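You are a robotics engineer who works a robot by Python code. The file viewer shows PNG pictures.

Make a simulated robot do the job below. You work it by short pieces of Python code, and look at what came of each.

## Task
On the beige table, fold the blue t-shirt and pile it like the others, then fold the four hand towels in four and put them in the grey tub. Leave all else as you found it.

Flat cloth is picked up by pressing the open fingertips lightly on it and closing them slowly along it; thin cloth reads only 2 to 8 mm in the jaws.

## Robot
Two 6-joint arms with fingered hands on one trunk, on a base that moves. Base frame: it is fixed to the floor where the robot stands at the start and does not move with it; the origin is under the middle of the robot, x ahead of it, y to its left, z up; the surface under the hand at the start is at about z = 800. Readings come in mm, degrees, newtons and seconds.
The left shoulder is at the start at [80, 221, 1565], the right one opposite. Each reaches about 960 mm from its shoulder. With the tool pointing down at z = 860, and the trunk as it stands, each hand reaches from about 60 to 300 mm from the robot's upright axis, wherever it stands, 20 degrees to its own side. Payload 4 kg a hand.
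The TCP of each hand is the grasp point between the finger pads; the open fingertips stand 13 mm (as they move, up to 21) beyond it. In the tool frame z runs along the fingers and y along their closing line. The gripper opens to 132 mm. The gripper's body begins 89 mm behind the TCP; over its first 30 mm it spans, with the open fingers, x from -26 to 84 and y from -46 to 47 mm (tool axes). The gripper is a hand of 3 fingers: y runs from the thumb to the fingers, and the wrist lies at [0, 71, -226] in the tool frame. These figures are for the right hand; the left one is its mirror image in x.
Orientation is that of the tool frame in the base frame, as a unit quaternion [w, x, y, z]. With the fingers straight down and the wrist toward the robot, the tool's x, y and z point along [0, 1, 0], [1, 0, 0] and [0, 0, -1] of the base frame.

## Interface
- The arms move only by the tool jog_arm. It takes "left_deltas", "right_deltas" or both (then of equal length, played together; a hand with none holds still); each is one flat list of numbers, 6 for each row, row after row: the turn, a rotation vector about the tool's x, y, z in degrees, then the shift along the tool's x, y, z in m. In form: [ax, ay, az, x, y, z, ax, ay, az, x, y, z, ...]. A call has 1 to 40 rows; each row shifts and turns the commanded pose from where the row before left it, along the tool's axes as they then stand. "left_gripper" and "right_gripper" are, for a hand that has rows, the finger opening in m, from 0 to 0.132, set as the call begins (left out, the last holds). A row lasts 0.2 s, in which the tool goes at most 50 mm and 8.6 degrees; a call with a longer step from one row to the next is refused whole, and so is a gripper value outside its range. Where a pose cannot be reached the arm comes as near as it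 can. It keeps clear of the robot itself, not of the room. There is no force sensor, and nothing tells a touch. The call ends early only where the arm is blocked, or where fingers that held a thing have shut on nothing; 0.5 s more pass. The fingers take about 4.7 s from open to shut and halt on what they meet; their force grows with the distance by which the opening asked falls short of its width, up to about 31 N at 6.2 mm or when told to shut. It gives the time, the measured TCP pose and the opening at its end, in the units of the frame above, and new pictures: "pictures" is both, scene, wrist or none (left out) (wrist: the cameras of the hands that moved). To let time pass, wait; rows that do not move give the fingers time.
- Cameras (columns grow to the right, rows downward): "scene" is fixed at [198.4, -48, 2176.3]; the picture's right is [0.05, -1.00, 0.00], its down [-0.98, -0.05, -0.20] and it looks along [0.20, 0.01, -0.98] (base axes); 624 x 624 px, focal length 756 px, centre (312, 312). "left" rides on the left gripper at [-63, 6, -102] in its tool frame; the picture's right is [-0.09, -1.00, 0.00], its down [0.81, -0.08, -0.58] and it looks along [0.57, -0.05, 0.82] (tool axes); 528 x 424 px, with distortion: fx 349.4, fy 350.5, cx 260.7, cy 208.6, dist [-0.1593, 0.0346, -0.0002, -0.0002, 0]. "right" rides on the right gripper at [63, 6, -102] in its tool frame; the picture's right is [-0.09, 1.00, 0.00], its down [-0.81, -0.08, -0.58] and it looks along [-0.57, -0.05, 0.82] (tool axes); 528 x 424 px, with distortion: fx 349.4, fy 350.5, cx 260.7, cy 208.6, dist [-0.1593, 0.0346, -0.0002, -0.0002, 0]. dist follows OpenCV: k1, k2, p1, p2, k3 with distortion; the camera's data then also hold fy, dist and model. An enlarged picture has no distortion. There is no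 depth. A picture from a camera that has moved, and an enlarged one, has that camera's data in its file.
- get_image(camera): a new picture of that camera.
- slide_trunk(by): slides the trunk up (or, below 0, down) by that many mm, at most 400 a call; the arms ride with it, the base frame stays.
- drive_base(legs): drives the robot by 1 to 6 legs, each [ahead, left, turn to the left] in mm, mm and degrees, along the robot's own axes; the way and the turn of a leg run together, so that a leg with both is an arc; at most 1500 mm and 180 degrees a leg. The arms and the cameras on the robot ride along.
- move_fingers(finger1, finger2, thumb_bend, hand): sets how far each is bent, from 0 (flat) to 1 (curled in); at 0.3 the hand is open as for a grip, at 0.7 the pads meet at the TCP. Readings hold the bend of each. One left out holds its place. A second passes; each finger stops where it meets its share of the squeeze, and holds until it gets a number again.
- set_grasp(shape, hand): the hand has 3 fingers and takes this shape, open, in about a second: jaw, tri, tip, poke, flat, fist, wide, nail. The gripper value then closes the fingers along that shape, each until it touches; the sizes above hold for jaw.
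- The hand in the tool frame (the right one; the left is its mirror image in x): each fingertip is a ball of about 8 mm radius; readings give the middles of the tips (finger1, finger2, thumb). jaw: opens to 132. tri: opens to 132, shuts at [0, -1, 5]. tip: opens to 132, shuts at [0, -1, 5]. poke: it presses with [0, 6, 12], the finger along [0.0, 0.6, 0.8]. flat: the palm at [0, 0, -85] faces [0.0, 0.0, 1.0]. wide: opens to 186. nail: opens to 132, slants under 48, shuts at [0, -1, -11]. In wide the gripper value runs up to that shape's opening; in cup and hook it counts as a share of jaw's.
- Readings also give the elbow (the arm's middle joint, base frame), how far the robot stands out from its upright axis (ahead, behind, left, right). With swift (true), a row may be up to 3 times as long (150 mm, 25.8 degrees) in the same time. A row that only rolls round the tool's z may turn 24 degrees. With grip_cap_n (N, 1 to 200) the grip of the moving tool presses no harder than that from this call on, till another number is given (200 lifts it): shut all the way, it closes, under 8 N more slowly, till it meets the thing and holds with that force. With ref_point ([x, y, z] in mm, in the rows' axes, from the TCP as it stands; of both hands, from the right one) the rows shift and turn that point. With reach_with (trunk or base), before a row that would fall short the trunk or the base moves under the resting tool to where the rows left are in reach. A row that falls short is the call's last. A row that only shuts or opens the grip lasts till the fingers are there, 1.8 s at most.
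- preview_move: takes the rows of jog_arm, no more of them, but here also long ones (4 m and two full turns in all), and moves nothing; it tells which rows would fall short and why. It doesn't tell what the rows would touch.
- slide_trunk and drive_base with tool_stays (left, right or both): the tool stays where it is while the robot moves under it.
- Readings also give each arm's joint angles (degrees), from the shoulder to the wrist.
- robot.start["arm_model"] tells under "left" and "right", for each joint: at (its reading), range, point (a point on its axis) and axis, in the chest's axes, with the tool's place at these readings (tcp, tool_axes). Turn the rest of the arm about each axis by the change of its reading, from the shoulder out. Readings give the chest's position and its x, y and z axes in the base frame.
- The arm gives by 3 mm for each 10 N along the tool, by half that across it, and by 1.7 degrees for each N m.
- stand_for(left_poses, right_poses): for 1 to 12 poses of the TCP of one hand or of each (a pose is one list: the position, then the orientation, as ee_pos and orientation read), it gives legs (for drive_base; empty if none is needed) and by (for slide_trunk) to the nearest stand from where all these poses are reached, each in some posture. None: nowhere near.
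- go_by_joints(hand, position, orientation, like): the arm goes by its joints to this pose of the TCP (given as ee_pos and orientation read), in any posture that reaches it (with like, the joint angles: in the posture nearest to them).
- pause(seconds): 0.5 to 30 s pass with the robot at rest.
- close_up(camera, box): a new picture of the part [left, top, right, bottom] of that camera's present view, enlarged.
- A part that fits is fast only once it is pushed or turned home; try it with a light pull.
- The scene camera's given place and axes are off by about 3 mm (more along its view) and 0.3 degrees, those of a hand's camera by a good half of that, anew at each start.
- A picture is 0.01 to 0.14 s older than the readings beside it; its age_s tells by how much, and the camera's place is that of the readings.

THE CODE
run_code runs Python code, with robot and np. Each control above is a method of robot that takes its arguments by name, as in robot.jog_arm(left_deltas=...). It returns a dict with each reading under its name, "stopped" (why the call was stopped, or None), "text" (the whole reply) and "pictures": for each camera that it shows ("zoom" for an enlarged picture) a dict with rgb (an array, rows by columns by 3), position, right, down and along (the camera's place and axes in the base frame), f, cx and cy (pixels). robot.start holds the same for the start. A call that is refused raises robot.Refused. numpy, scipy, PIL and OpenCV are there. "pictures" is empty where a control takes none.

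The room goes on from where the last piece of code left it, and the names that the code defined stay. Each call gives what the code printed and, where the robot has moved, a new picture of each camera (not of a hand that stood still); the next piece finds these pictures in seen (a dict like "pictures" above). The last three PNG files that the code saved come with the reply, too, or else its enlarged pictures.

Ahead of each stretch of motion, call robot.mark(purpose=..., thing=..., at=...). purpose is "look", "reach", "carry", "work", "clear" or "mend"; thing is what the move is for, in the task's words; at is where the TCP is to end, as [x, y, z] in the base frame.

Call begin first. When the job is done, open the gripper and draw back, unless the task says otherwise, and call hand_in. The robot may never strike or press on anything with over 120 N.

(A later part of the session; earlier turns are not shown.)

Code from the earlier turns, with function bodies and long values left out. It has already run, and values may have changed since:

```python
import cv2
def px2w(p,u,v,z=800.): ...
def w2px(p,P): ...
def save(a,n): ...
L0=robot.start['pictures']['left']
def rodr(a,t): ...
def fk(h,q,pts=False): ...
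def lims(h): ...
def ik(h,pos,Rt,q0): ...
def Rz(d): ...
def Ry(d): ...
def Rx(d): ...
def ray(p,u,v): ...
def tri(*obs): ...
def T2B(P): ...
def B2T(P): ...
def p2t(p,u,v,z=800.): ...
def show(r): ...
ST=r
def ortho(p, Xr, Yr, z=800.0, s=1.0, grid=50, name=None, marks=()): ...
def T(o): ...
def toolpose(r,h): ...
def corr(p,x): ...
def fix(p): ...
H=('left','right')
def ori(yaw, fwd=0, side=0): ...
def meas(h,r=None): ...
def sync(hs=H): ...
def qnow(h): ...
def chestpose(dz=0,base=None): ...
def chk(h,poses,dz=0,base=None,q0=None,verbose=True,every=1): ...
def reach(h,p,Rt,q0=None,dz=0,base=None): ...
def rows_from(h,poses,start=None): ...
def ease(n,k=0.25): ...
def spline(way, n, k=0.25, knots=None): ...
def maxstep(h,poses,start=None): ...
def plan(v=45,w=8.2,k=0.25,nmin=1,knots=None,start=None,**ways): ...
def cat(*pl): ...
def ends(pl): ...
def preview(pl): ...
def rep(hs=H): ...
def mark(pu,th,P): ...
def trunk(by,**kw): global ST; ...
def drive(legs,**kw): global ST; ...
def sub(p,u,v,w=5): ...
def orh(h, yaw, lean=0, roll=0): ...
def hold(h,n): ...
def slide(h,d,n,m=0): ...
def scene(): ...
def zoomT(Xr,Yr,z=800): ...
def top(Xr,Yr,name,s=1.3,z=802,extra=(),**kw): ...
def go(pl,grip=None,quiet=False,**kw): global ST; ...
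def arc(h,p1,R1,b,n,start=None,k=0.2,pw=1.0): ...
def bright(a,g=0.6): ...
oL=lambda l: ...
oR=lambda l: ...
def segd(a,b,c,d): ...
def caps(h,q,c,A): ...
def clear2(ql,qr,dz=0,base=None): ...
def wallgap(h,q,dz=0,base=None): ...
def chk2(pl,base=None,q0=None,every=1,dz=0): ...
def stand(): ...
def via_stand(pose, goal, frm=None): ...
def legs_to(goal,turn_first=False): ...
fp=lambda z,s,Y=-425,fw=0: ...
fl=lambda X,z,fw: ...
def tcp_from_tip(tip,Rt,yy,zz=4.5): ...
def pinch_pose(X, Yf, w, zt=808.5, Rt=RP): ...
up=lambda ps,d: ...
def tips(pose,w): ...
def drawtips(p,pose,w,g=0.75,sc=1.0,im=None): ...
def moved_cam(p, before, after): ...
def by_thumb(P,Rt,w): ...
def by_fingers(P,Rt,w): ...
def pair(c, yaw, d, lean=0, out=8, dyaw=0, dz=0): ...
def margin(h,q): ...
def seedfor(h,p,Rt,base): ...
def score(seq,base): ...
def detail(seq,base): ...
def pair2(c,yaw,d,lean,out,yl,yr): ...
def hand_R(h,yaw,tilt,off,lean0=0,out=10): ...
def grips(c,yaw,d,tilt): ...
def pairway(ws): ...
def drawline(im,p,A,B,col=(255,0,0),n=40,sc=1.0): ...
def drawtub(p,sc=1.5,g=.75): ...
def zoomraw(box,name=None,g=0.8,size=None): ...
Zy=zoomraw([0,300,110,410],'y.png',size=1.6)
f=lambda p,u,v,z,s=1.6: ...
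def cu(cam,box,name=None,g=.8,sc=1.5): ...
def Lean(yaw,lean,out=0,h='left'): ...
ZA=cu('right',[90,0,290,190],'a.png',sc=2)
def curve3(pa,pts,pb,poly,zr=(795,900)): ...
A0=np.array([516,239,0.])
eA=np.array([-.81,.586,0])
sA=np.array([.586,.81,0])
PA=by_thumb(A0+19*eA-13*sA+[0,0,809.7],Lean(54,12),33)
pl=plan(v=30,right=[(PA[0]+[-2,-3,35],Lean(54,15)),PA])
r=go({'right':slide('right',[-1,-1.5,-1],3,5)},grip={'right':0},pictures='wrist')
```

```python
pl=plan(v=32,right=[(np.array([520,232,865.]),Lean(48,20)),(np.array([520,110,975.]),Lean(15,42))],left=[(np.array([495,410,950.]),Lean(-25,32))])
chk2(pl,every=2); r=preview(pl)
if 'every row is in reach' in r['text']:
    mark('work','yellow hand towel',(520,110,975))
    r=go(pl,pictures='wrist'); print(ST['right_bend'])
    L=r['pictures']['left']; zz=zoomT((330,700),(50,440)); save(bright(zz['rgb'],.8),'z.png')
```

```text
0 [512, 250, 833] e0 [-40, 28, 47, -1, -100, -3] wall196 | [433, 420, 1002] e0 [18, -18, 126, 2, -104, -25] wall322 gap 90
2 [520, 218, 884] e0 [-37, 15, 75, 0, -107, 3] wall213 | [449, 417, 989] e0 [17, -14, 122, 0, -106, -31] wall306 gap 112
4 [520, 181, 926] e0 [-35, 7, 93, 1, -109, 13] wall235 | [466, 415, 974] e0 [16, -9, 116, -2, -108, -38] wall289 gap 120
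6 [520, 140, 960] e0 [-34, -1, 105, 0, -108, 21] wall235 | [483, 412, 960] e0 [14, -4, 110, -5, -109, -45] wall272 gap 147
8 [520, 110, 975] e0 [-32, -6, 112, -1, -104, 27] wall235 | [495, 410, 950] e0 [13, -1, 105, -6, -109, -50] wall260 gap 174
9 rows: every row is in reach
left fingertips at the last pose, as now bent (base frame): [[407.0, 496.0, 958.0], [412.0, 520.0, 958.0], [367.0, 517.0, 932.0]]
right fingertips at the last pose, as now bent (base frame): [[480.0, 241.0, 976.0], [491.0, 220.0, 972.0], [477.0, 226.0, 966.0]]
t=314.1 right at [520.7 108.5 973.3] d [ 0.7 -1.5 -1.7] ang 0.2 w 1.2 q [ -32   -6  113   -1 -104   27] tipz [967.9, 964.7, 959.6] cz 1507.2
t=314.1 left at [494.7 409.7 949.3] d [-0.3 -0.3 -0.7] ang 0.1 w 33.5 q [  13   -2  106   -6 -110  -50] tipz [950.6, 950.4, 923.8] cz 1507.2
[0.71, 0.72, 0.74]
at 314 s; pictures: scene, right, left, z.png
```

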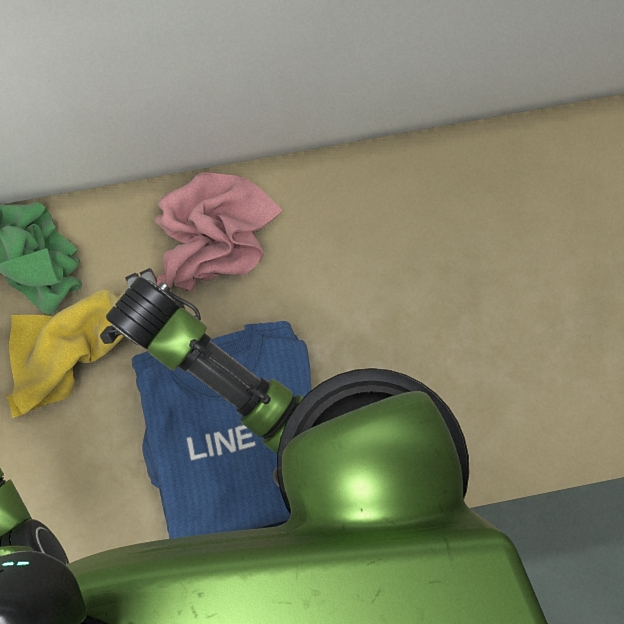

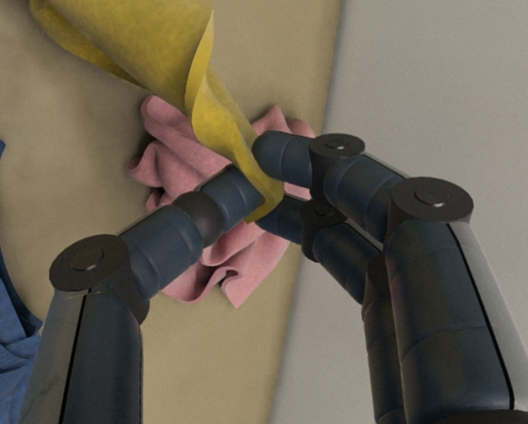

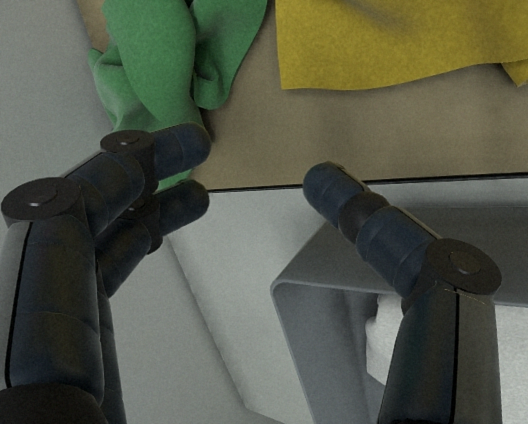

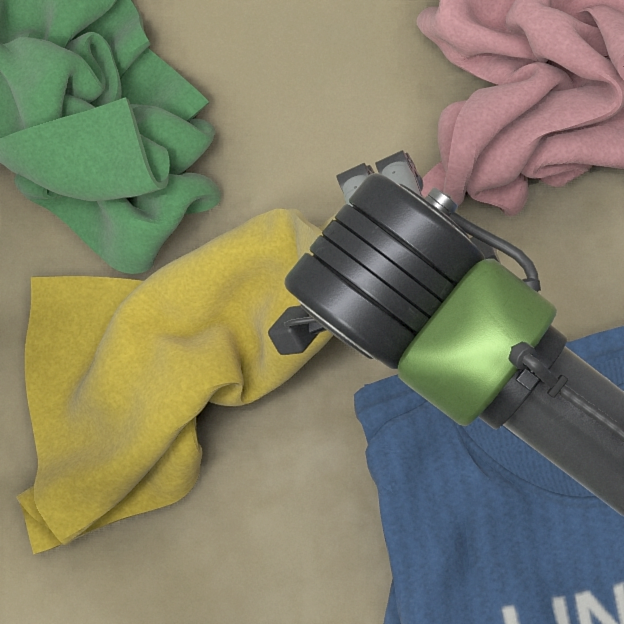

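```python
print(T(tri((zz,31,277),(L,281,89))))
B0=p2t(zz,31,277,804); Be=p2t(zz,120,279,804); Bs=p2t(zz,26,350,804); print(B0,Be,Bs,p2t(L,281,89,804),p2t(L,276,10,804),p2t(L,360,87,804))
eB=(Be-B0)/np.linalg.norm(Be-B0); sB=np.array([eB[1],-eB[0],0]); yawB=np.degrees(np.arctan2(-sB[1],-sB[0])); print(eB,sB,yawB)
B0=(B0+p2t(L,281,89,804))/2
PB=by_fingers(np.r_[(B0+23*eB+4*sB)[:2],810.0],Lean(yawB,0,2,'left'),34); print(PB[0],np.round(tips(PB,34)))
save(np.hstack([drawtips(zz,PB,34)[100:524,0:400],drawtips(L,PB,34)]),'a.png')
pl=plan(v=30,left=[(PB[0]+[-3,2,35],Lean(yawB,8,2,'left')),PB]); pl['left']+= [PB]; chk2(pl,every=2); r=preview(pl)
```

```text
(array([558.8, 388.5, 812.6]), [0.7, 0.7])
[560.62891067 390.89816059 804.        ] [547.77287744 331.10815999 804.        ] [510.59188004 399.80782224 804.        ] [564.51738016 389.54571438 804.        ] [551.78737517 335.08080663 804.        ] [504.16164128 399.97197385 804.        ]
[-0.2102152  -0.97765514  0.        ] [-0.97765514  0.2102152   0.        ] -12.134963822103392
[529.42287882 374.00270847 814.99695414] [[556. 380. 810.]
 [551. 357. 810.]
 [504. 379. 811.]]
0 [502, 402, 937] e0 [10, 1, 101, -8, -111, -46] wall253 gap 165
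2 [519, 383, 888] e0 [3, 9, 84, -11, -114, -33] wall190 gap 149
4 [528, 375, 833] e0 [-1, 20, 58, -12, -112, -23] wall131 gap 118
6 [529, 374, 815] e0 [-1, 26, 45, -12, -109, -22] wall115 gap 112
7 rows: every row is in reach
left fingertips at the last pose, as now bent (base frame): [[453.0, 475.0, 810.0], [453.0, 499.0, 809.0], [402.0, 485.0, 810.0]]
at 314 s; pictures: scene, a.png
```

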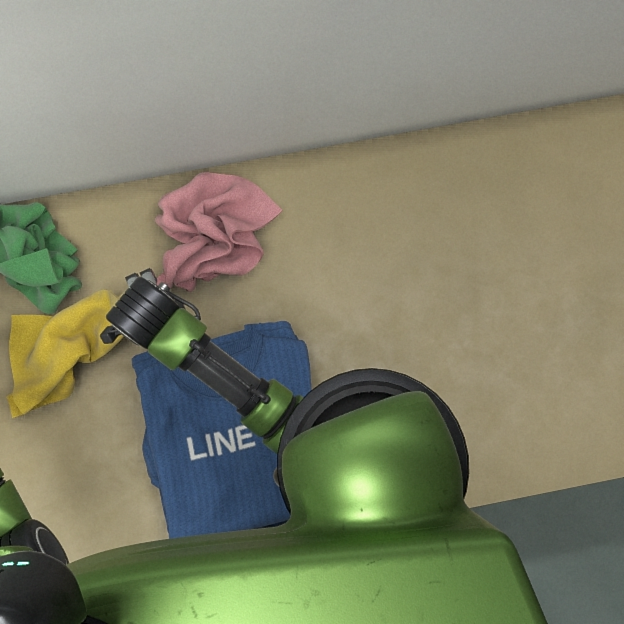

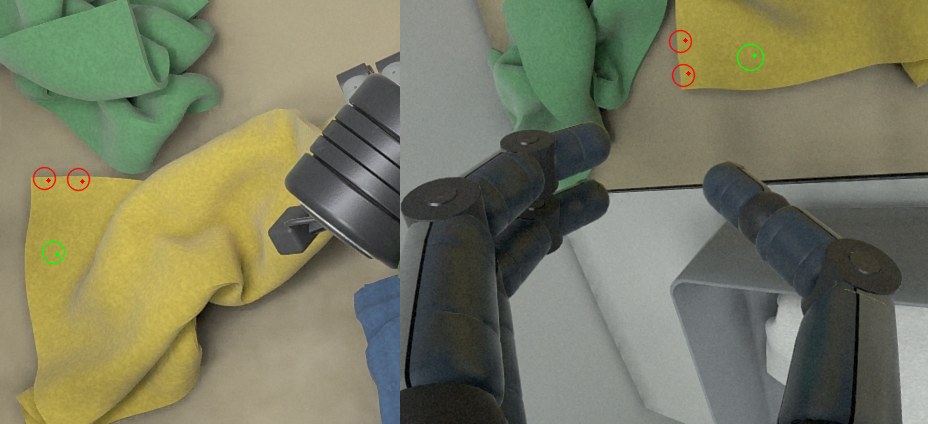

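```python
B0=np.array([559.5,388.7,804]); PB=by_fingers(np.r_[(B0+23*eB+5*sB)[:2],810.0],Lean(yawB,0,2,'left'),34)
pl=plan(v=30,left=[(PB[0]+[-3,2,35],Lean(yawB,8,2,'left')),PB]); pl['left']+= [PB]
mark('reach','yellow hand towel',PB[0])
go(pl); r=go({'left':hold('left',8)},grip={'left':0},pictures='wrist'); print(ST['left_bend'],ST['left_fingertips'])
```

```text
t=316.2 left at [526.6 372.9 816.8] d [1.3 0.2 1.8] ang 0.3 w 33.9 q [  -2   23   50  -13 -111  -22] tipz [804.7, 803.7, 804.9] cz 1507.3
t=320.1 left at [526.7 372.6 816.6] d [ 1.4 -0.1  1.6] ang 0.3 w 0.0 q [  -2   24   50  -12 -111  -22] tipz [803.1, 804.0, 805.4] cz 1507.3
[0.71, 0.72, 0.68] [[-12.7, 3.9, 5.9], [12.4, 3.8, 4.2], [-0.1, -9.2, 3.2]]
at 320 s; pictures: scene, left
```

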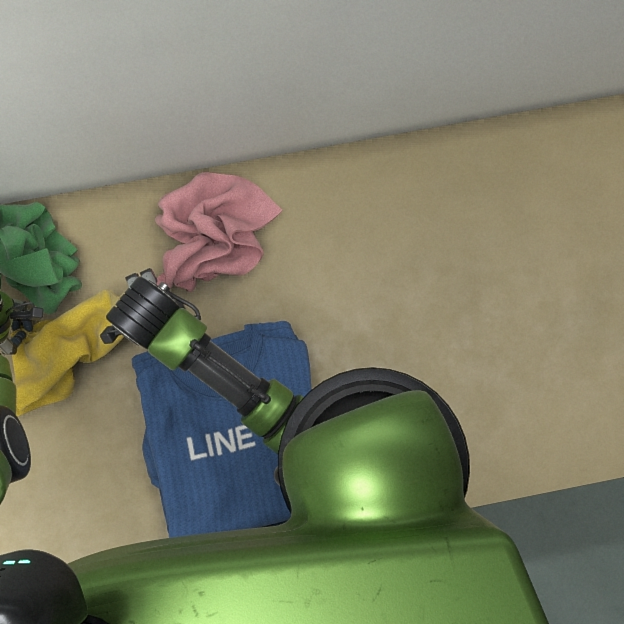

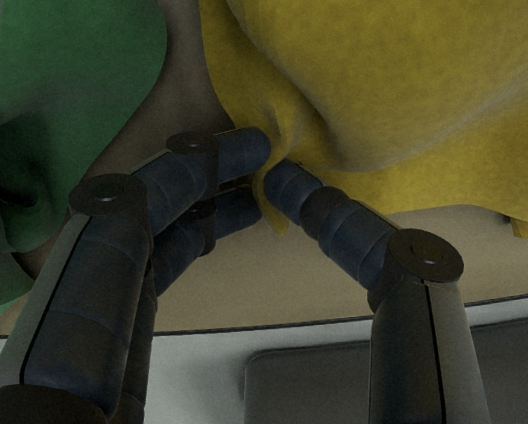

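```python
def grips2(c,yaw,d,tilt,out=17,offl=-18,offr=-14,l0=-6):
    M=Rz(yaw); c=np.asarray(c,float); o={'left':offl,'right':offr}
    return {h:(c+M@[0,(d/2 if h=='left' else -d/2),0],hand_R(h,yaw,tilt,o[h],l0,out)) for h in H}
def foldseq(c0,psi,D=345,Lh=300,d2=110,out=17):
    u=Rz(psi)@[1,0,0]; k=Lh/300; P=lambda t,z:np.r_[(np.r_[c0,0]+t*k*u)[:2],800+(z-800)*k]
    a=[pair(P(t,z),psi,D,l,5) for t,z,l in [(0,1090,62),(105,988,50),(195,950,45),(8,826,35)]]
    b=[grips2(np.r_[P(75,0)[:2],z],psi-90,d2,t,out,-10,-10,0) for z,t in [(818,0),(900,28)]]
    return a,b
res=[]
for psi in (25,35,45):
  for x in (330,380,430,480):
    for y in (-100,-50,0,50,100):
        a,b=foldseq((x,y),psi); w1,g1,_=score(a,(0,0,0,1507)); w2,g2,_=score(b,(0,0,0,1507)); res.append((round(min(w1,w2,g2-10)),round(w1),round(w2),round(g2),psi,x,y))
res.sort(reverse=True); print(*res[:12],sep='\n')
a,b=foldseq(res[0][5:],res[0][4]); detail(a+b,(0,0,0,1507))
```

```text
(-4, 3, 6, 6, 35, 380, 0)
(-4, 2, 6, 6, 25, 330, -50)
(-4, 1, 8, 6, 45, 430, 100)
(-4, -1, 7, 6, 35, 380, 50)
(-4, -1, 4, 6, 45, 380, 50)
(-4, -2, 6, 6, 25, 330, 0)
(-4, -4, 5, 6, 45, 380, 100)
(-5, 3, -2, 5, 45, 430, 50)
(-5, 1, -1, 5, 25, 380, 0)
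(-5, -5, 3, 6, 35, 330, 50)
(-6, -6, -3, 5, 35, 380, -50)
(-6, -6, -4, 5, 25, 330, -100)
[281, 141, 1090] e0 [-71, -32, 143, -24, -112, 93] elb[25, 376, 1169] | [479, -141, 1090] e0 [6, -12, 130, 18, -103, -39] elb[36, -217, 1133] |  gap 163
[367, 202, 988] e0 [-24, -30, 130, -6, -92, 54] elb[-63, 282, 1164] | [565, -81, 988] e0 [-7, 3, 102, 8, -98, -29] elb[135, -214, 1135] |  gap 188
[441, 253, 950] e0 [-3, -18, 118, 0, -93, 35] elb[-3, 224, 1140] | [639, -29, 950] e0 [-13, 18, 78, 5, -93, -25] elb[226, -187, 1162] |  gap 188
[288, 146, 826] e0 [-36, -30, 107, 6, -75, 66] elb[-46, 310, 1164] | [485, -137, 826] e0 [-4, -2, 85, 1, -89, -34] elb[105, -220, 1131] |  gap 188
[486, 75, 818] e0 [-20, 33, 32, -18, -104, -49] elb[301, 139, 1214] | [396, 11, 818] e0 [-26, -7, 87, 43, -69, 73] elb[70, -226, 1131] |  gap 6
[486, 75, 900] e0 [-12, 9, 84, -5, -109, -62] elb[176, 200, 1144] | [396, 11, 900] e0 [-46, -9, 103, 7, -73, 99] elb[64, -238, 1131] |  gap 6
at 320 s; pictures: none, as the robot has not moved
```

```python
for d2 in (104,112):
  for out in (15,18,21):
    print(d2,out,[(o,round(score([grips2((455,40,818),-55,d2,0,out,o,o,0)],(0,0,0,1480))[1])) for o in (0,-10,-18,10,18)])
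res=[]
for psi in (25,35,45):
  for x in (380,410,440):
    for y in (-50,0,50,100):
        a,b=foldseq((x,y),psi,out=19); w1,g1,_=score(a,(0,0,0,1582)); w2,cz=max((score(b,(0,0,0,cz))[0],cz) for cz in (1450,1475,1500)); res.append((round(min(w1,w2)),round(w1),round(w2),cz,psi,x,y))
res.sort(reverse=True); print(*res[:10],sep='\n')
```

```text
104 15 [(0, -11), (-10, -8), (-18, 0), (10, -8), (18, 1)]
104 18 [(0, 1), (-10, 4), (-18, 8), (10, 4), (18, 8)]
104 21 [(0, 14), (-10, 16), (-18, 19), (10, 16), (18, 19)]
112 15 [(0, -3), (-10, 0), (-18, 7), (10, 0), (18, 7)]
112 18 [(0, 9), (-10, 12), (-18, 16), (10, 12), (18, 16)]
112 21 [(0, 22), (-10, 24), (-18, 27), (10, 24), (18, 27)]
(8, 10, 8, 1500, 25, 380, 100)
(7, 11, 7, 1500, 35, 410, 100)
(7, 11, 7, 1500, 25, 380, 50)
(6, 10, 6, 1500, 35, 380, 100)
(5, 12, 5, 1500, 35, 380, 50)
(5, 12, 5, 1475, 25, 410, 50)
(5, 11, 5, 1475, 25, 410, 100)
(5, 5, 5, 1500, 45, 410, 100)
(4, 16, 4, 1500, 35, 380, 0)
(4, 15, 4, 1500, 45, 410, 50)
at 320 s; pictures: none, as the robot has not moved
```

```python
hang=pair((498,235,1095),2,338,62,5)
pl=plan(v=36,left=[(np.array([520,385,900.]),Lean(-8,28,4,'left')),hang['left']],right=[(np.array([512,85,1020.]),Lean(9,50,2,'right')),hang['right']],knots=[0,1,3])
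print([round(np.linalg.norm(a[0]-b[0])) for a,b in zip(pl['left'],pl['right'])])
chk2(pl,every=3); r=preview(pl)
if 'every row is in reach' in r['text']:
    mark('carry','yellow hand towel',(498,235,1170))
    go(pl); print(ST['left_bend'],ST['right_bend']); trunk(75)
    zz=zoomT((330,650),(-50,480),1000); save(bright(zz['rgb'],.8),'z.png')
```

```text
[310, 314, 318, 322, 324, 325, 327, 329, 331, 333, 336, 337, 338]
0 [525, 374, 824] e0 [-1, 21, 55, -12, -111, -23] wall131 | [519, 107, 980] e0 [-33, -6, 113, -1, -104, 28] wall236 gap 116
3 [521, 383, 885] e0 [5, 5, 88, -5, -110, -27] wall216 | [513, 88, 1013] e0 [-33, -11, 121, -4, -102, 31] wall242 gap 168
6 [514, 392, 958] e0 [10, -4, 108, 2, -107, -28] wall241 | [509, 76, 1046] e0 [-35, -14, 127, -7, -101, 34] wall246 gap 181
9 [502, 399, 1037] e0 [15, -11, 123, 8, -103, -27] wall253 | [505, 68, 1076] e0 [-37, -16, 132, -10, -100, 36] wall250 gap 181
12 [492, 404, 1095] e0 [19, -15, 133, 13, -100, -27] wall263 | [504, 66, 1095] e0 [-38, -17, 135, -13, -99, 38] wall251 gap 181
13 rows: every row is in reach
left fingertips at the last pose, as now bent (base frame): [[394.0, 496.0, 1096.0], [388.0, 519.0, 1096.0], [384.0, 506.0, 1084.0]]
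right fingertips at the last pose, as now bent (base frame): [[476.0, 194.0, 1098.0], [484.0, 171.0, 1094.0], [473.0, 181.0, 1087.0]]
t=324.1 left at [ 493.   402.9 1094.2] d [ 0.9 -1.  -0.8] ang 0.4 w 0.0 q [  19  -15  133   13 -100  -27] tipz [1087.4, 1087.2, 1077.0] cz 1507.3
t=324.1 right at [ 504.1   64.6 1093.4] d [ 0.2 -1.5 -1.6] ang 0.2 w 1.2 q [-38 -18 135 -13 -99  39] tipz [1090.4, 1086.1, 1078.5] cz 1507.3
[0.71, 0.72, 0.69] [0.71, 0.72, 0.74]
None
t=325.7 left at [ 492.2  401.8 1168.8] d [0. 0. 0.] ang 0.0 w 0.0 q [  19  -15  133   13 -100  -27] tipz [1162.0, 1161.8, 1151.6] cz 1582.7
t=325.7 right at [ 503.6   64.2 1168.1] d [0. 0. 0.] ang 0.0 w 1.2 q [-38 -18 135 -13 -99  39] tipz [1165.1, 1160.8, 1153.2] cz 1582.7
at 326 s; pictures: scene, right, left, z.png
```

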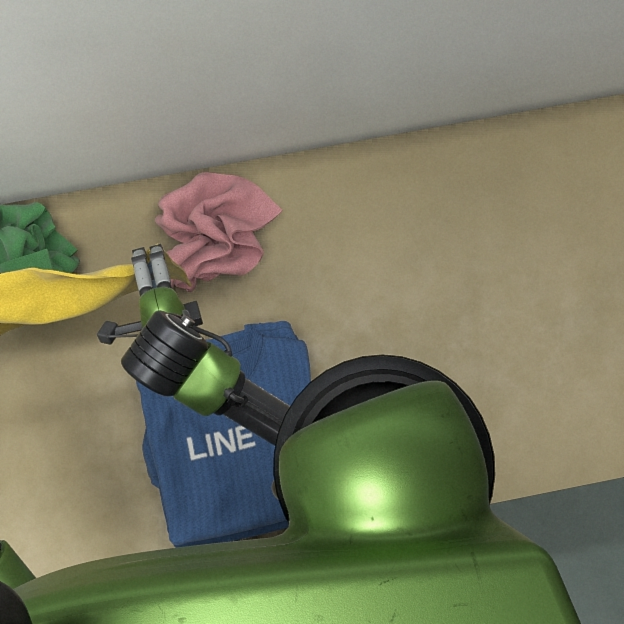

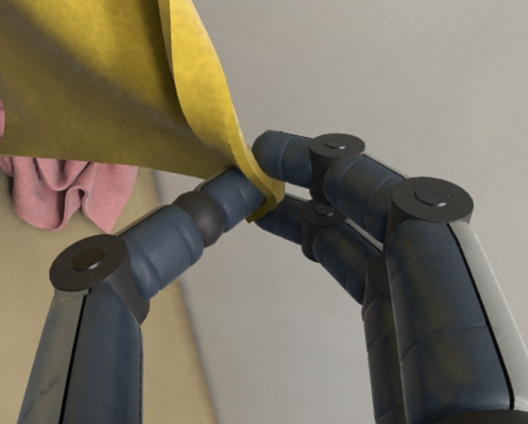

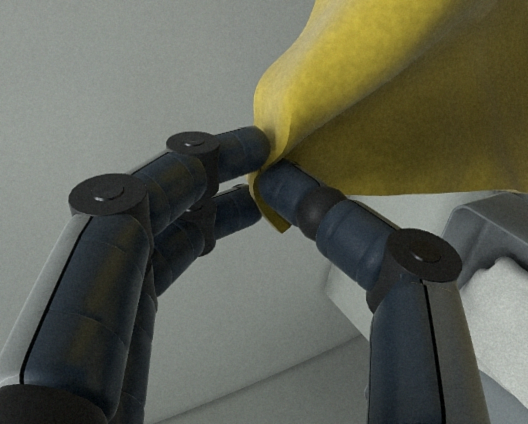

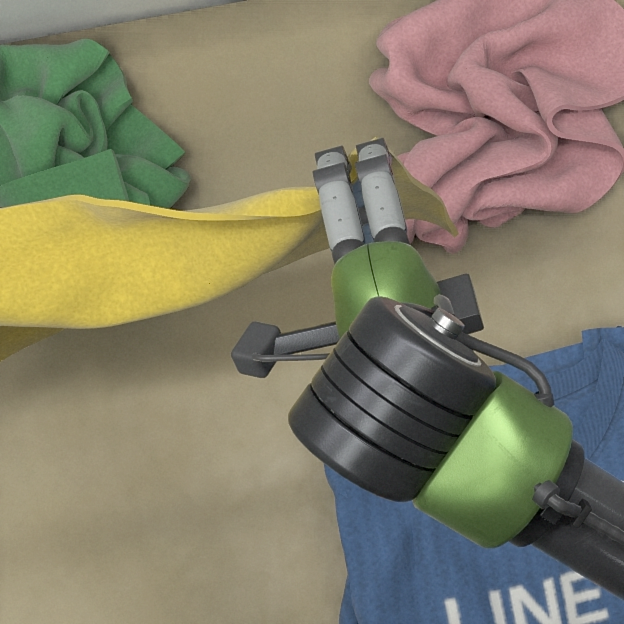

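```python
for z in (850,880,910,940): print(p2t(zz,458,236,z).round())
Gw=(-170,-333,-25)
lg=legs_to(Gw); print(lg)
s=stand(); v=np.array(lg[0][:2]+[0]); t=lg[0][2]
rel={h:Rz(-s[2])@(meas(h)[0]-[s[0],s[1],0]) for h in H}
P=np.array([s[0],s[1],0.]); 
for i in range(1,101):
    P=P+Rz(s[2]+t*(i-.5)/100)@v/100
    if i%20==0:
        hd=s[2]+t*i/100; print(P[:2].round(),round(hd),[(P+Rz(hd)@rel[h]).round()[:2] for h in H],'col',round(P[0]-47*np.cos(np.radians(hd))+128*abs(np.sin(np.radians(hd)))))
```

```text
[542.  49. 850.]
[534.  46. 880.]
[526.  43. 910.]
[517.  39. 940.]
[[-183.95601851038887, -429.2895981046525, -34.849999999999994]]
[ 38. -27.] 3 [array([503., 258.]), array([474., -78.])] col -2
[   1. -113.] -4 [array([497., 114.]), array([ 426., -216.])] col -37
[ -47. -193.] -11 [array([473., -28.]), array([ 363., -347.])] col -69
[-104. -267.] -18 [array([ 432., -166.]), array([ 284., -470.])] col -109
[-170. -333.] -25 [array([ 374., -298.]), array([ 191., -582.])] col -159
at 326 s; pictures: none, as the robot has not moved
```

```python
mark('carry','yellow hand towel',(282,-440,1168))
drive(lg); print(ST['text'][-120:]); print(stand(),ST['left_bend'],ST['right_bend'])
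zz=zoomT((120,480),(-660,-220),1100); save(cv2.resize(bright(zz['rgb'],.8),None,fx=1.5,fy=1.5,interpolation=cv2.INTER_CUBIC),'z.png')
```

```text
t 328.6 stopped None
left [ 374.1 -300.8 1170.9] w 0.0 q [19.2, -15.2, 0.0, 133.1, 13.5, -99.6, -26.8]
right [ 189.2 -583.7 1169. ] w 1.2 q [-38.6, -17.4, 0.0, 134.8, -13.2, -98.9, 38.6]
base [-172.2 -327.8] -11.7 chest z 1582.7
tion: [-94.4, -366.6, 1582.7]
chest axes: [[0.9798, -0.2001, 0.0006], [0.2001, 0.9798, 0.0034], [-0.0012, -0.0032, 1.0]]
[-172.1897084  -327.78051242  -25.25       1582.7       ] [0.71, 0.72, 0.69] [0.71, 0.72, 0.74]
at 329 s; pictures: scene, right, left, z.png
```

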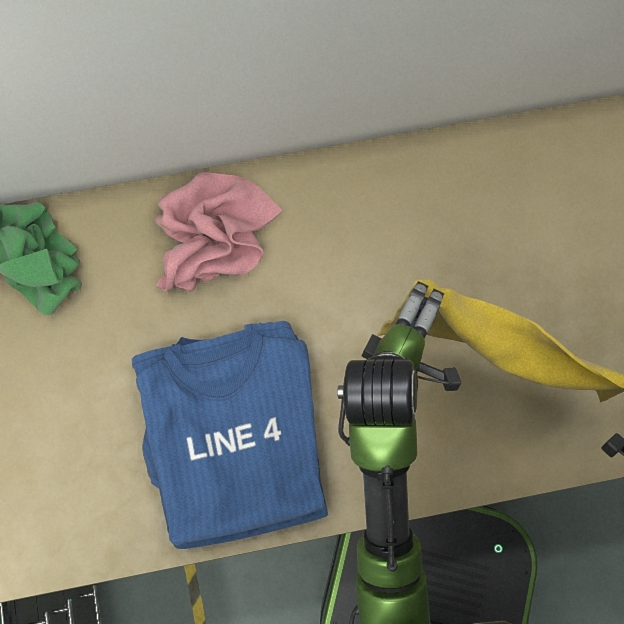

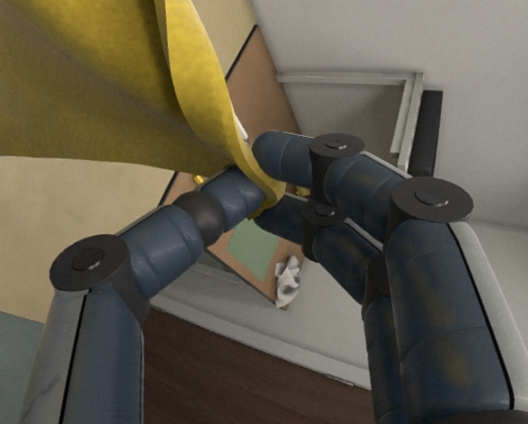

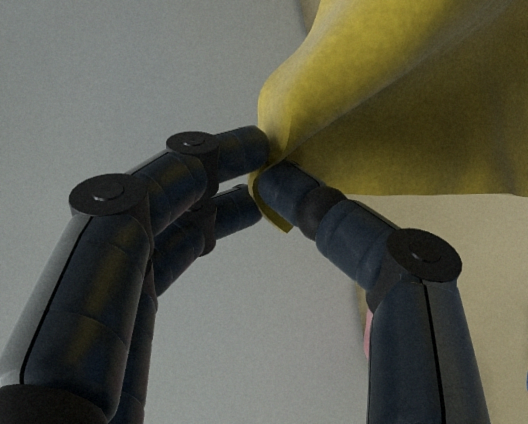

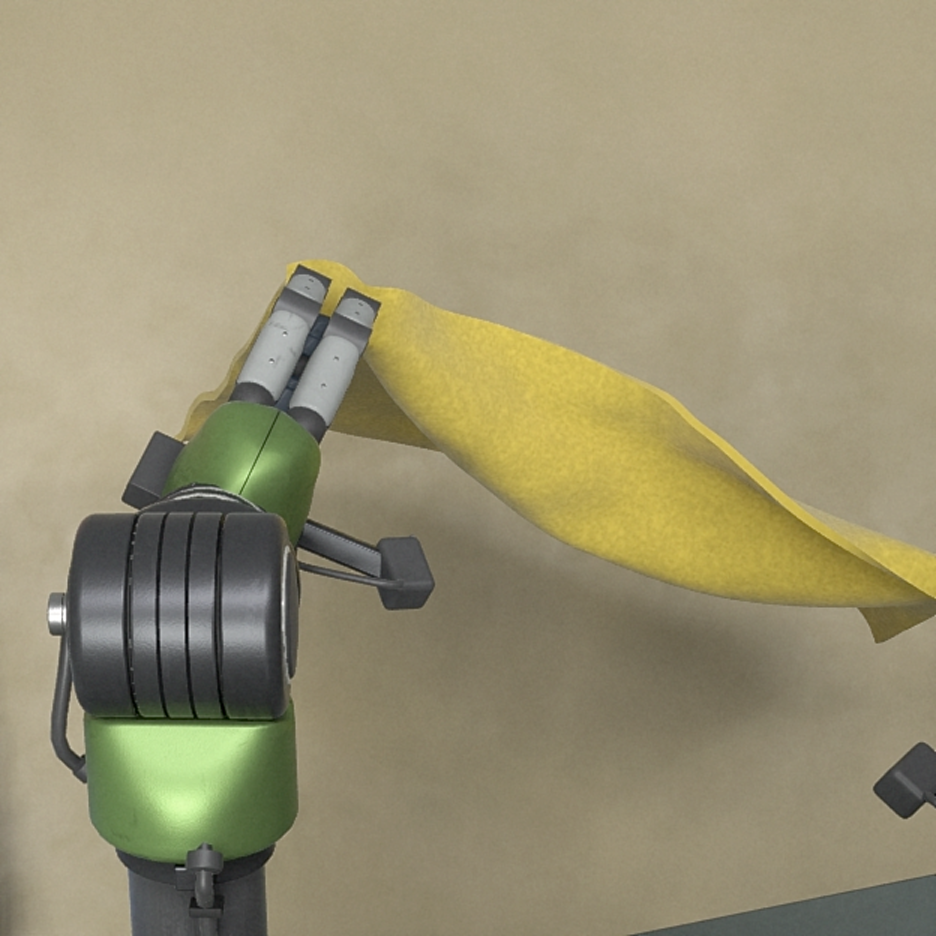

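```python
def pw2(ws,out=5):
    G=[pair(c,y,d,l,out) for c,y,d,l in ws]; return {h:[g[h] for g in G] for h in H}
pl=plan(v=30,**pw2([((248,-435,1148),-16,350,60),((212,-428,1112),0,360,58)]))
print([round(np.linalg.norm(a[0]-b[0])) for a,b in zip(pl['left'],pl['right'])])
chk2(pl,every=3); r=preview(pl)
if 'every row is in reach' in r['text']:
    mark('work','yellow hand towel',(220,-428,826))
    go(pl); print(ST['left_bend'],ST['right_bend'])
    zz=zoomT((80,400),(-660,-220),1050); save(cv2.resize(bright(zz['rgb'],.8),None,fx=1.5,fy=1.5,interpolation=cv2.INTER_CUBIC),'z.png')
```

```text
[340, 344, 347, 350, 352, 355, 358, 360]
0 [364, -295, 1168] e0 [19, -17, 134, 12, -99, -24] wall391 | [191, -587, 1167] e0 [-36, -17, 134, -11, -98, 34] wall564 gap 183
3 [297, -267, 1148] e0 [12, -32, 141, 5, -90, -6] wall458 | [199, -603, 1149] e0 [-23, -19, 133, -1, -94, 10] wall556 gap 193
6 [225, -250, 1118] e0 [-9, -45, 142, -6, -79, 28] wall530 | [210, -608, 1118] e0 [-13, -17, 127, 7, -93, -12] wall545 gap 202
7 [212, -248, 1112] e0 [-15, -47, 142, -8, -79, 37] wall543 | [212, -608, 1112] e0 [-12, -16, 125, 8, -93, -16] wall543 gap 203
8 rows: every row is in reach
left fingertips at the last pose, as now bent (base frame): [[275.0, -200.0, 1111.0], [270.0, -176.0, 1111.0], [264.0, -190.0, 1101.0]]
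right fingertips at the last pose, as now bent (base frame): [[352.0, -526.0, 1116.0], [359.0, -549.0, 1112.0], [349.0, -539.0, 1105.0]]
t=335.7 left at [ 214.2 -246.4 1110.7] d [ 2.2  1.6 -1.3] ang 0.1 w 0.0 q [-17 -47 142  -9 -79  39] tipz [1102.5, 1103.0, 1093.6] cz 1582.7
t=335.7 right at [ 214.3 -606.2 1112. ] d [2.3 1.8 0. ] ang 0.2 w 1.2 q [-12 -17 126   8 -93 -16] tipz [1108.7, 1104.3, 1097.3] cz 1582.7
[0.72, 0.72, 0.69] [0.71, 0.72, 0.74]
at 336 s; pictures: scene, right, left, z.png
```

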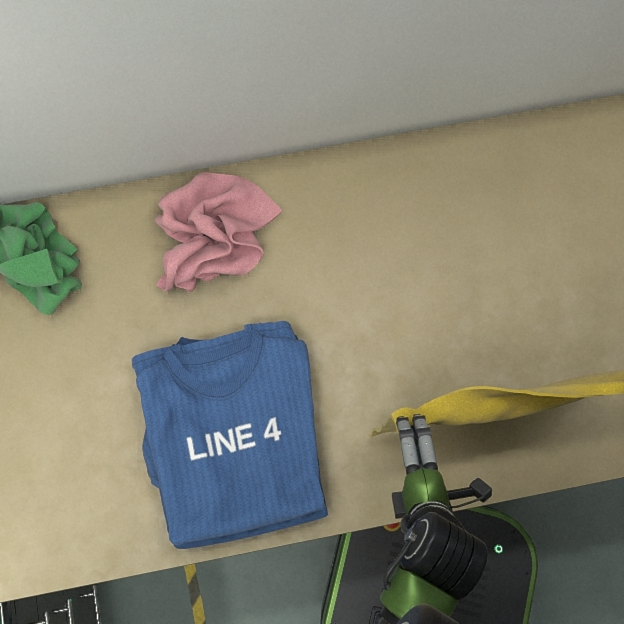

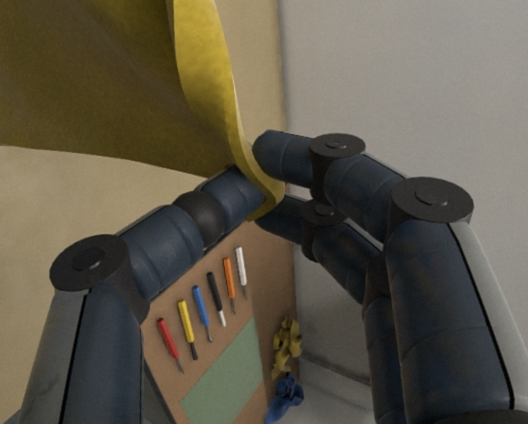

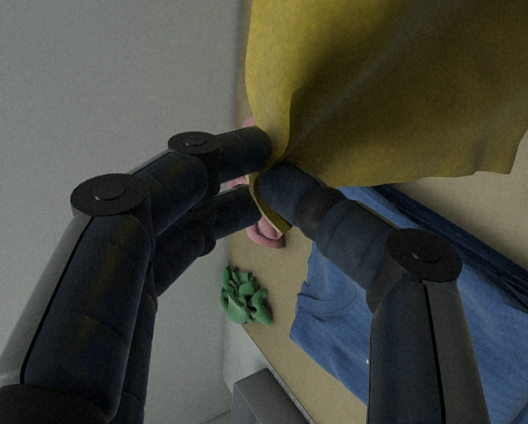

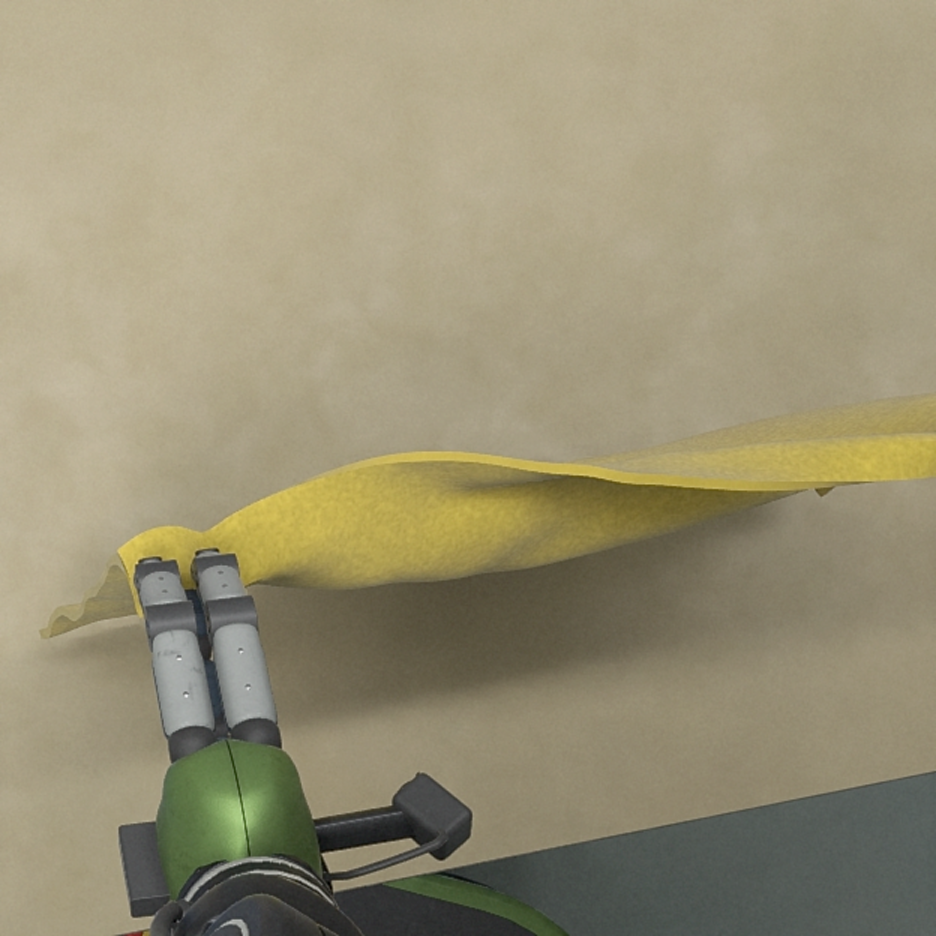

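```python
L=seen['left']
print(T(tri((zz,42/1.5,635/1.5),(L,511,171))))
for z in (830,850): print(p2t(zz,42/1.5,635/1.5,z).round(),p2t(zz,823/1.5,496/1.5,z).round())
pl=plan(v=30,**pw2([((222,-428,1078),0,364,56),((258,-428,1032),0,365,53),((330,-428,980),0,365,48),((420,-428,945),0,365,45)]))
chk2(pl,every=3); r=preview(pl)
if 'every row is in reach' in r['text']:
    go(pl); print(ST['left_bend'],ST['right_bend'])
    zz=top((120,520),(-700,-160),'z.png',s=1.8)
```

```text
(array([ 215.8, -210.9,  856. ]), [2.4, 2.4])
[ 214. -212.  830.] [ 208. -614.  830.]
[ 214. -210.  850.] [ 207. -606.  850.]
0 [214, -247, 1101] e0 [-16, -46, 140, -8, -78, 37] wall541 | [214, -609, 1101] e0 [-11, -16, 124, 8, -92, -16] wall541 gap 205
3 [252, -246, 1038] e0 [-1, -38, 128, -3, -77, 23] wall503 | [252, -610, 1038] e0 [-13, -9, 109, 7, -88, -15] wall503 gap 208
6 [316, -246, 988] e0 [8, -25, 115, 1, -80, 13] wall439 | [316, -610, 988] e0 [-15, 3, 90, 5, -85, -13] wall439 gap 208
9 [389, -246, 954] e0 [13, -13, 101, 2, -82, 9] wall366 | [389, -610, 954] e0 [-17, 17, 67, 5, -79, -12] wall366 gap 208
11 [420, -246, 945] e0 [14, -7, 95, 3, -82, 7] wall335 | [420, -610, 945] e0 [-18, 24, 55, 5, -75, -12] wall335 gap 208
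12 rows: every row is in reach
left fingertips at the last pose, as now bent (base frame): [[476.0, -149.0, 942.0], [472.0, -125.0, 942.0], [464.0, -139.0, 935.0]]
right fingertips at the last pose, as now bent (base frame): [[556.0, -480.0, 947.0], [562.0, -503.0, 943.0], [550.0, -494.0, 938.0]]
t=340.8 left at [ 423.  -243.6  942.6] d [ 3.   1.9 -2.4] ang 0.2 w 0.0 q [ 15  -8  95   3 -82   7] tipz [933.3, 933.1, 926.2] cz 1582.7
t=340.8 right at [ 423.  -608.4  943.9] d [ 3.   2.1 -1.1] ang 0.2 w 1.2 q [-18  23  57   4 -75 -12] tipz [939.5, 934.8, 930.0] cz 1582.7
[0.72, 0.72, 0.69] [0.71, 0.72, 0.74]
at 341 s; pictures: scene, right, left, z.png
```

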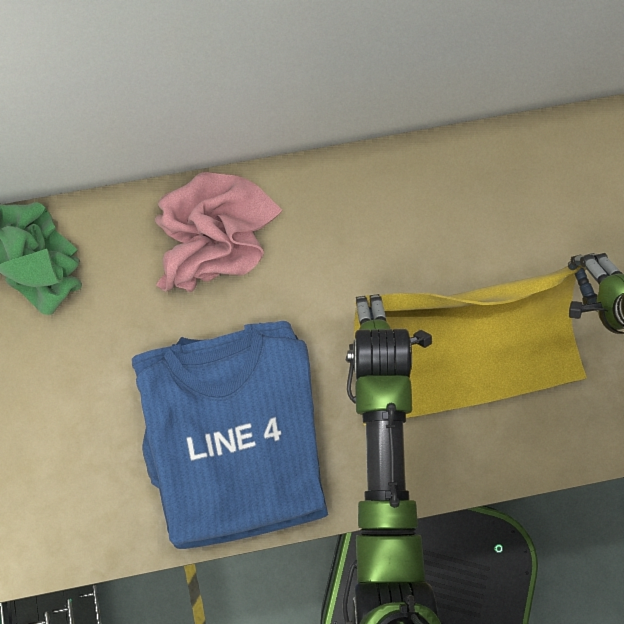

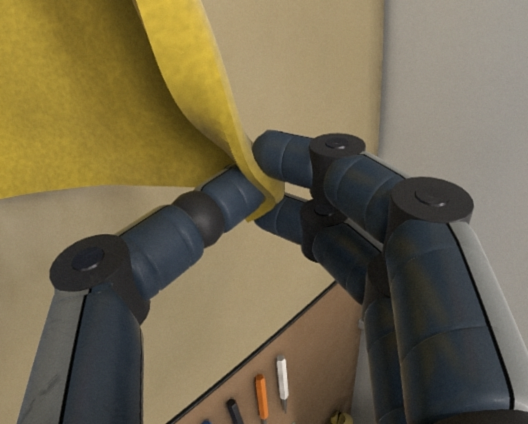

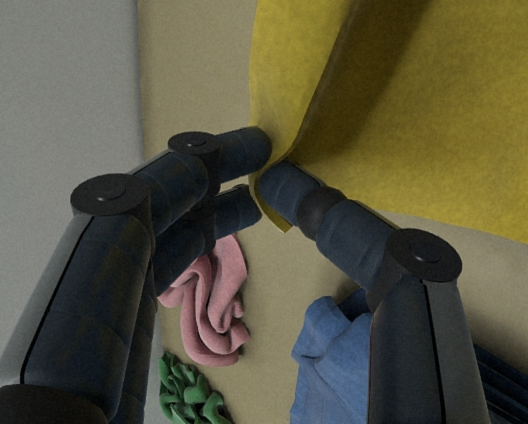

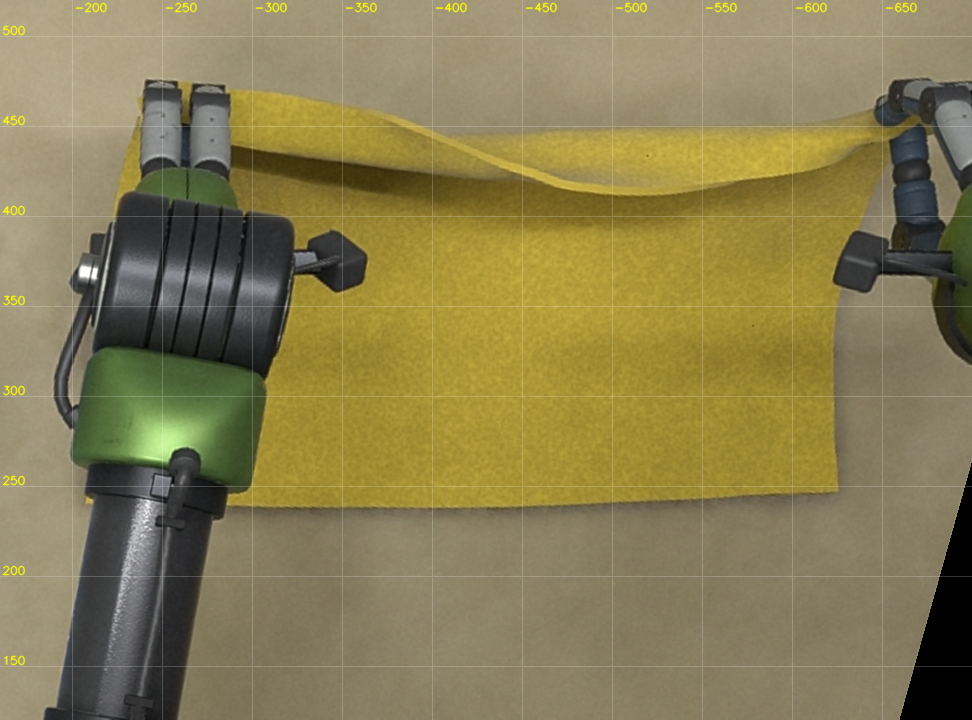

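```python
print(p2t(zz,*w2px(zz,T2B([247,-625,802])),804))
pl=plan(v=24,**pw2([((372,-421,926),0,372,43),((300,-418,884),-.5,374,40),((255,-418,826),-.3,374,36)]))
chk2(pl,every=3); r=preview(pl)
if 'every row is in reach' in r['text']:
    r=go(pl,pictures='wrist'); print(ST['left_bend'],ST['right_bend'])
    L=r['pictures']['left']; Rr=r['pictures']['right']
    zz=top((160,460),(-700,-160),'z.png',s=1.8)
```

```text
[ 246.91428754 -624.23042804  804.        ]
0 [411, -243, 942] e0 [14, -9, 96, 3, -82, 7] wall344 | [411, -610, 942] e0 [-18, 22, 58, 5, -76, -12] wall344 gap 210
3 [355, -234, 918] e0 [14, -16, 98, 3, -80, 7] wall400 | [354, -606, 918] e0 [-17, 14, 66, 4, -78, -12] wall401 gap 216
6 [300, -231, 882] e0 [13, -21, 97, 4, -76, 7] wall455 | [297, -605, 883] e0 [-17, 7, 70, 4, -78, -12] wall458 gap 217
9 [261, -231, 835] e0 [11, -22, 90, 5, -71, 9] wall494 | [259, -605, 835] e0 [-16, 6, 63, 3, -73, -13] wall496 gap 217
10 [256, -231, 826] e0 [11, -21, 88, 5, -70, 9] wall499 | [254, -605, 826] e0 [-16, 6, 61, 3, -72, -13] wall501 gap 217
11 rows: every row is in reach
left fingertips at the last pose, as now bent (base frame): [[313.0, -173.0, 822.0], [309.0, -150.0, 822.0], [300.0, -164.0, 817.0]]
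right fingertips at the last pose, as now bent (base frame): [[394.0, -513.0, 828.0], [399.0, -537.0, 823.0], [386.0, -527.0, 820.0]]
t=343.8 left at [ 259.7 -229.9  824.7] d [ 3.7  1.1 -1.3] ang 0.2 w 0.0 q [ 12 -21  88   5 -70   8] tipz [814.5, 815.0, 809.0] cz 1582.7
t=343.8 right at [ 256.5 -603.5  825.3] d [ 2.5  1.5 -0.7] ang 0.2 w 1.2 q [-16   6  61   3 -72 -12] tipz [820.0, 815.3, 812.1] cz 1582.7
[0.72, 0.72, 0.69] [0.71, 0.72, 0.74]
at 344 s; pictures: scene, right, left, z.png
```

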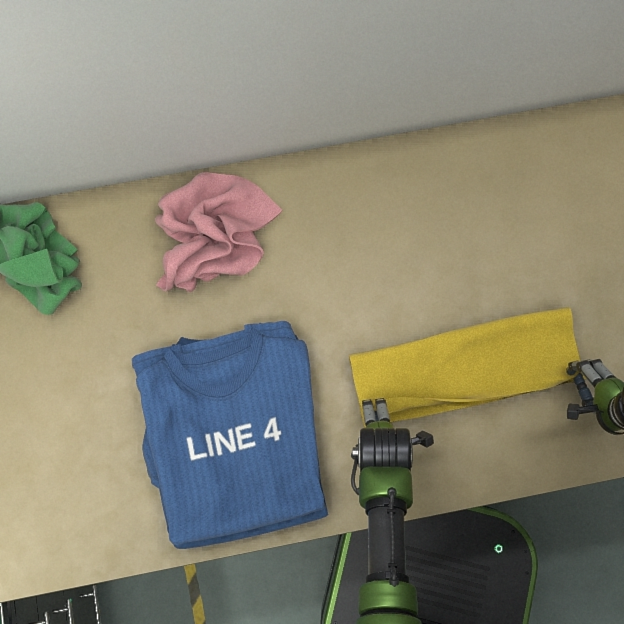

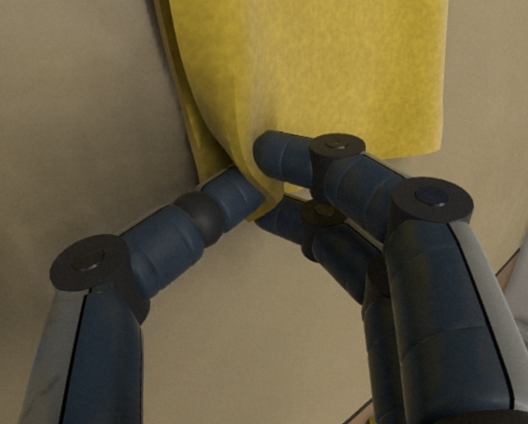

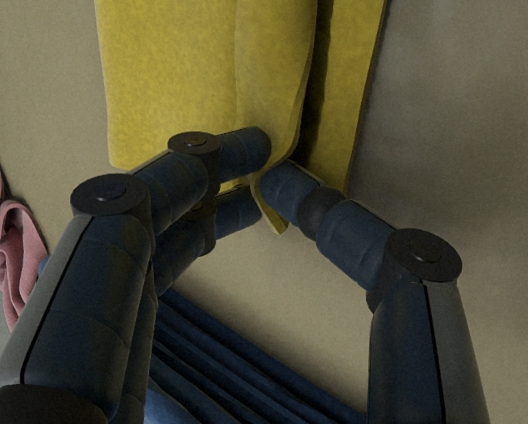

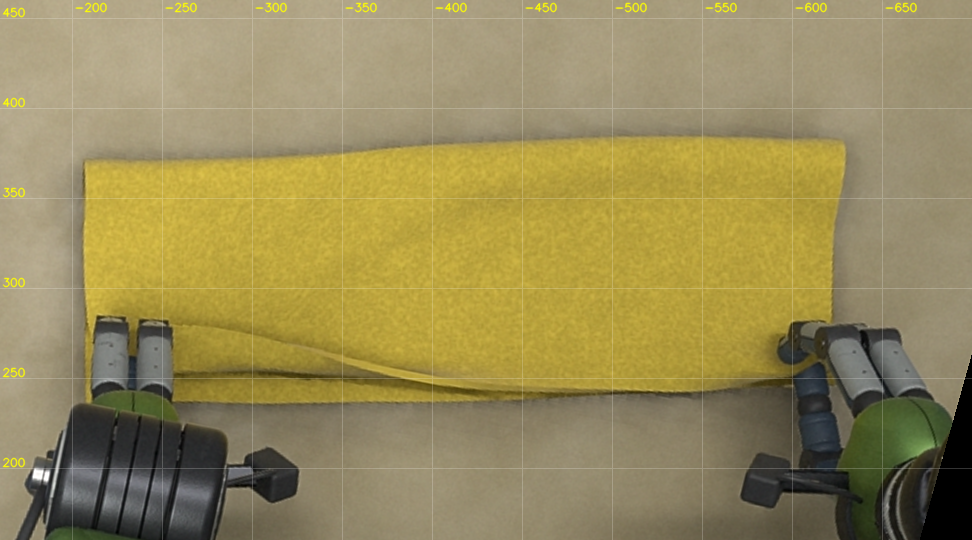

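```python
pl=cat({h:hold(h,3) for h in H},plan(v=16,**pw2([((250,-418,842),-.3,374,32),((250,-418,880),-.3,374,26)])))
chk2(pl,every=4); r=preview(pl)
if 'every row is in reach' in r['text']:
    mark('clear','yellow hand towel',(250,-418,880))
    r=go(pl,grip={'left':28,'right':28},pictures='wrist')
    zz=top((160,460),(-700,-160),'z.png',s=1.8)
```

```text
0 [256, -231, 826] e0 [11, -21, 88, 5, -70, 9] wall499 | [254, -605, 826] e0 [-16, 7, 61, 3, -72, -13] wall501 gap 217
4 [251, -231, 843] e0 [12, -21, 92, 6, -78, 8] wall504 | [249, -605, 843] e0 [-16, 7, 65, 3, -80, -12] wall506 gap 217
7 [251, -231, 880] e0 [13, -20, 99, 7, -92, 8] wall499 | [249, -605, 880] e0 [-17, 8, 71, 2, -93, -11] wall501 gap 217
8 rows: every row is in reach
left fingertips at the last pose, as now bent (base frame): [[308.0, -175.0, 875.0], [303.0, -151.0, 875.0], [294.0, -165.0, 872.0]]
right fingertips at the last pose, as now bent (base frame): [[389.0, -514.0, 881.0], [393.0, -538.0, 877.0], [381.0, -529.0, 875.0]]
t=346.7 left at [ 253.3 -230.1  878.4] d [ 2.4  0.9 -1.6] ang 0.1 w 27.3 q [ 14 -21  99   6 -91   8] tipz [875.1, 874.2, 857.2] cz 1582.7
t=346.7 right at [ 251.8 -603.8  879.4] d [ 2.8  1.2 -0.6] ang 0.2 w 28.1 q [-17   8  71   2 -94 -10] tipz [877.7, 875.6, 856.4] cz 1582.7
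at 347 s; pictures: scene, right, left, z.png
```

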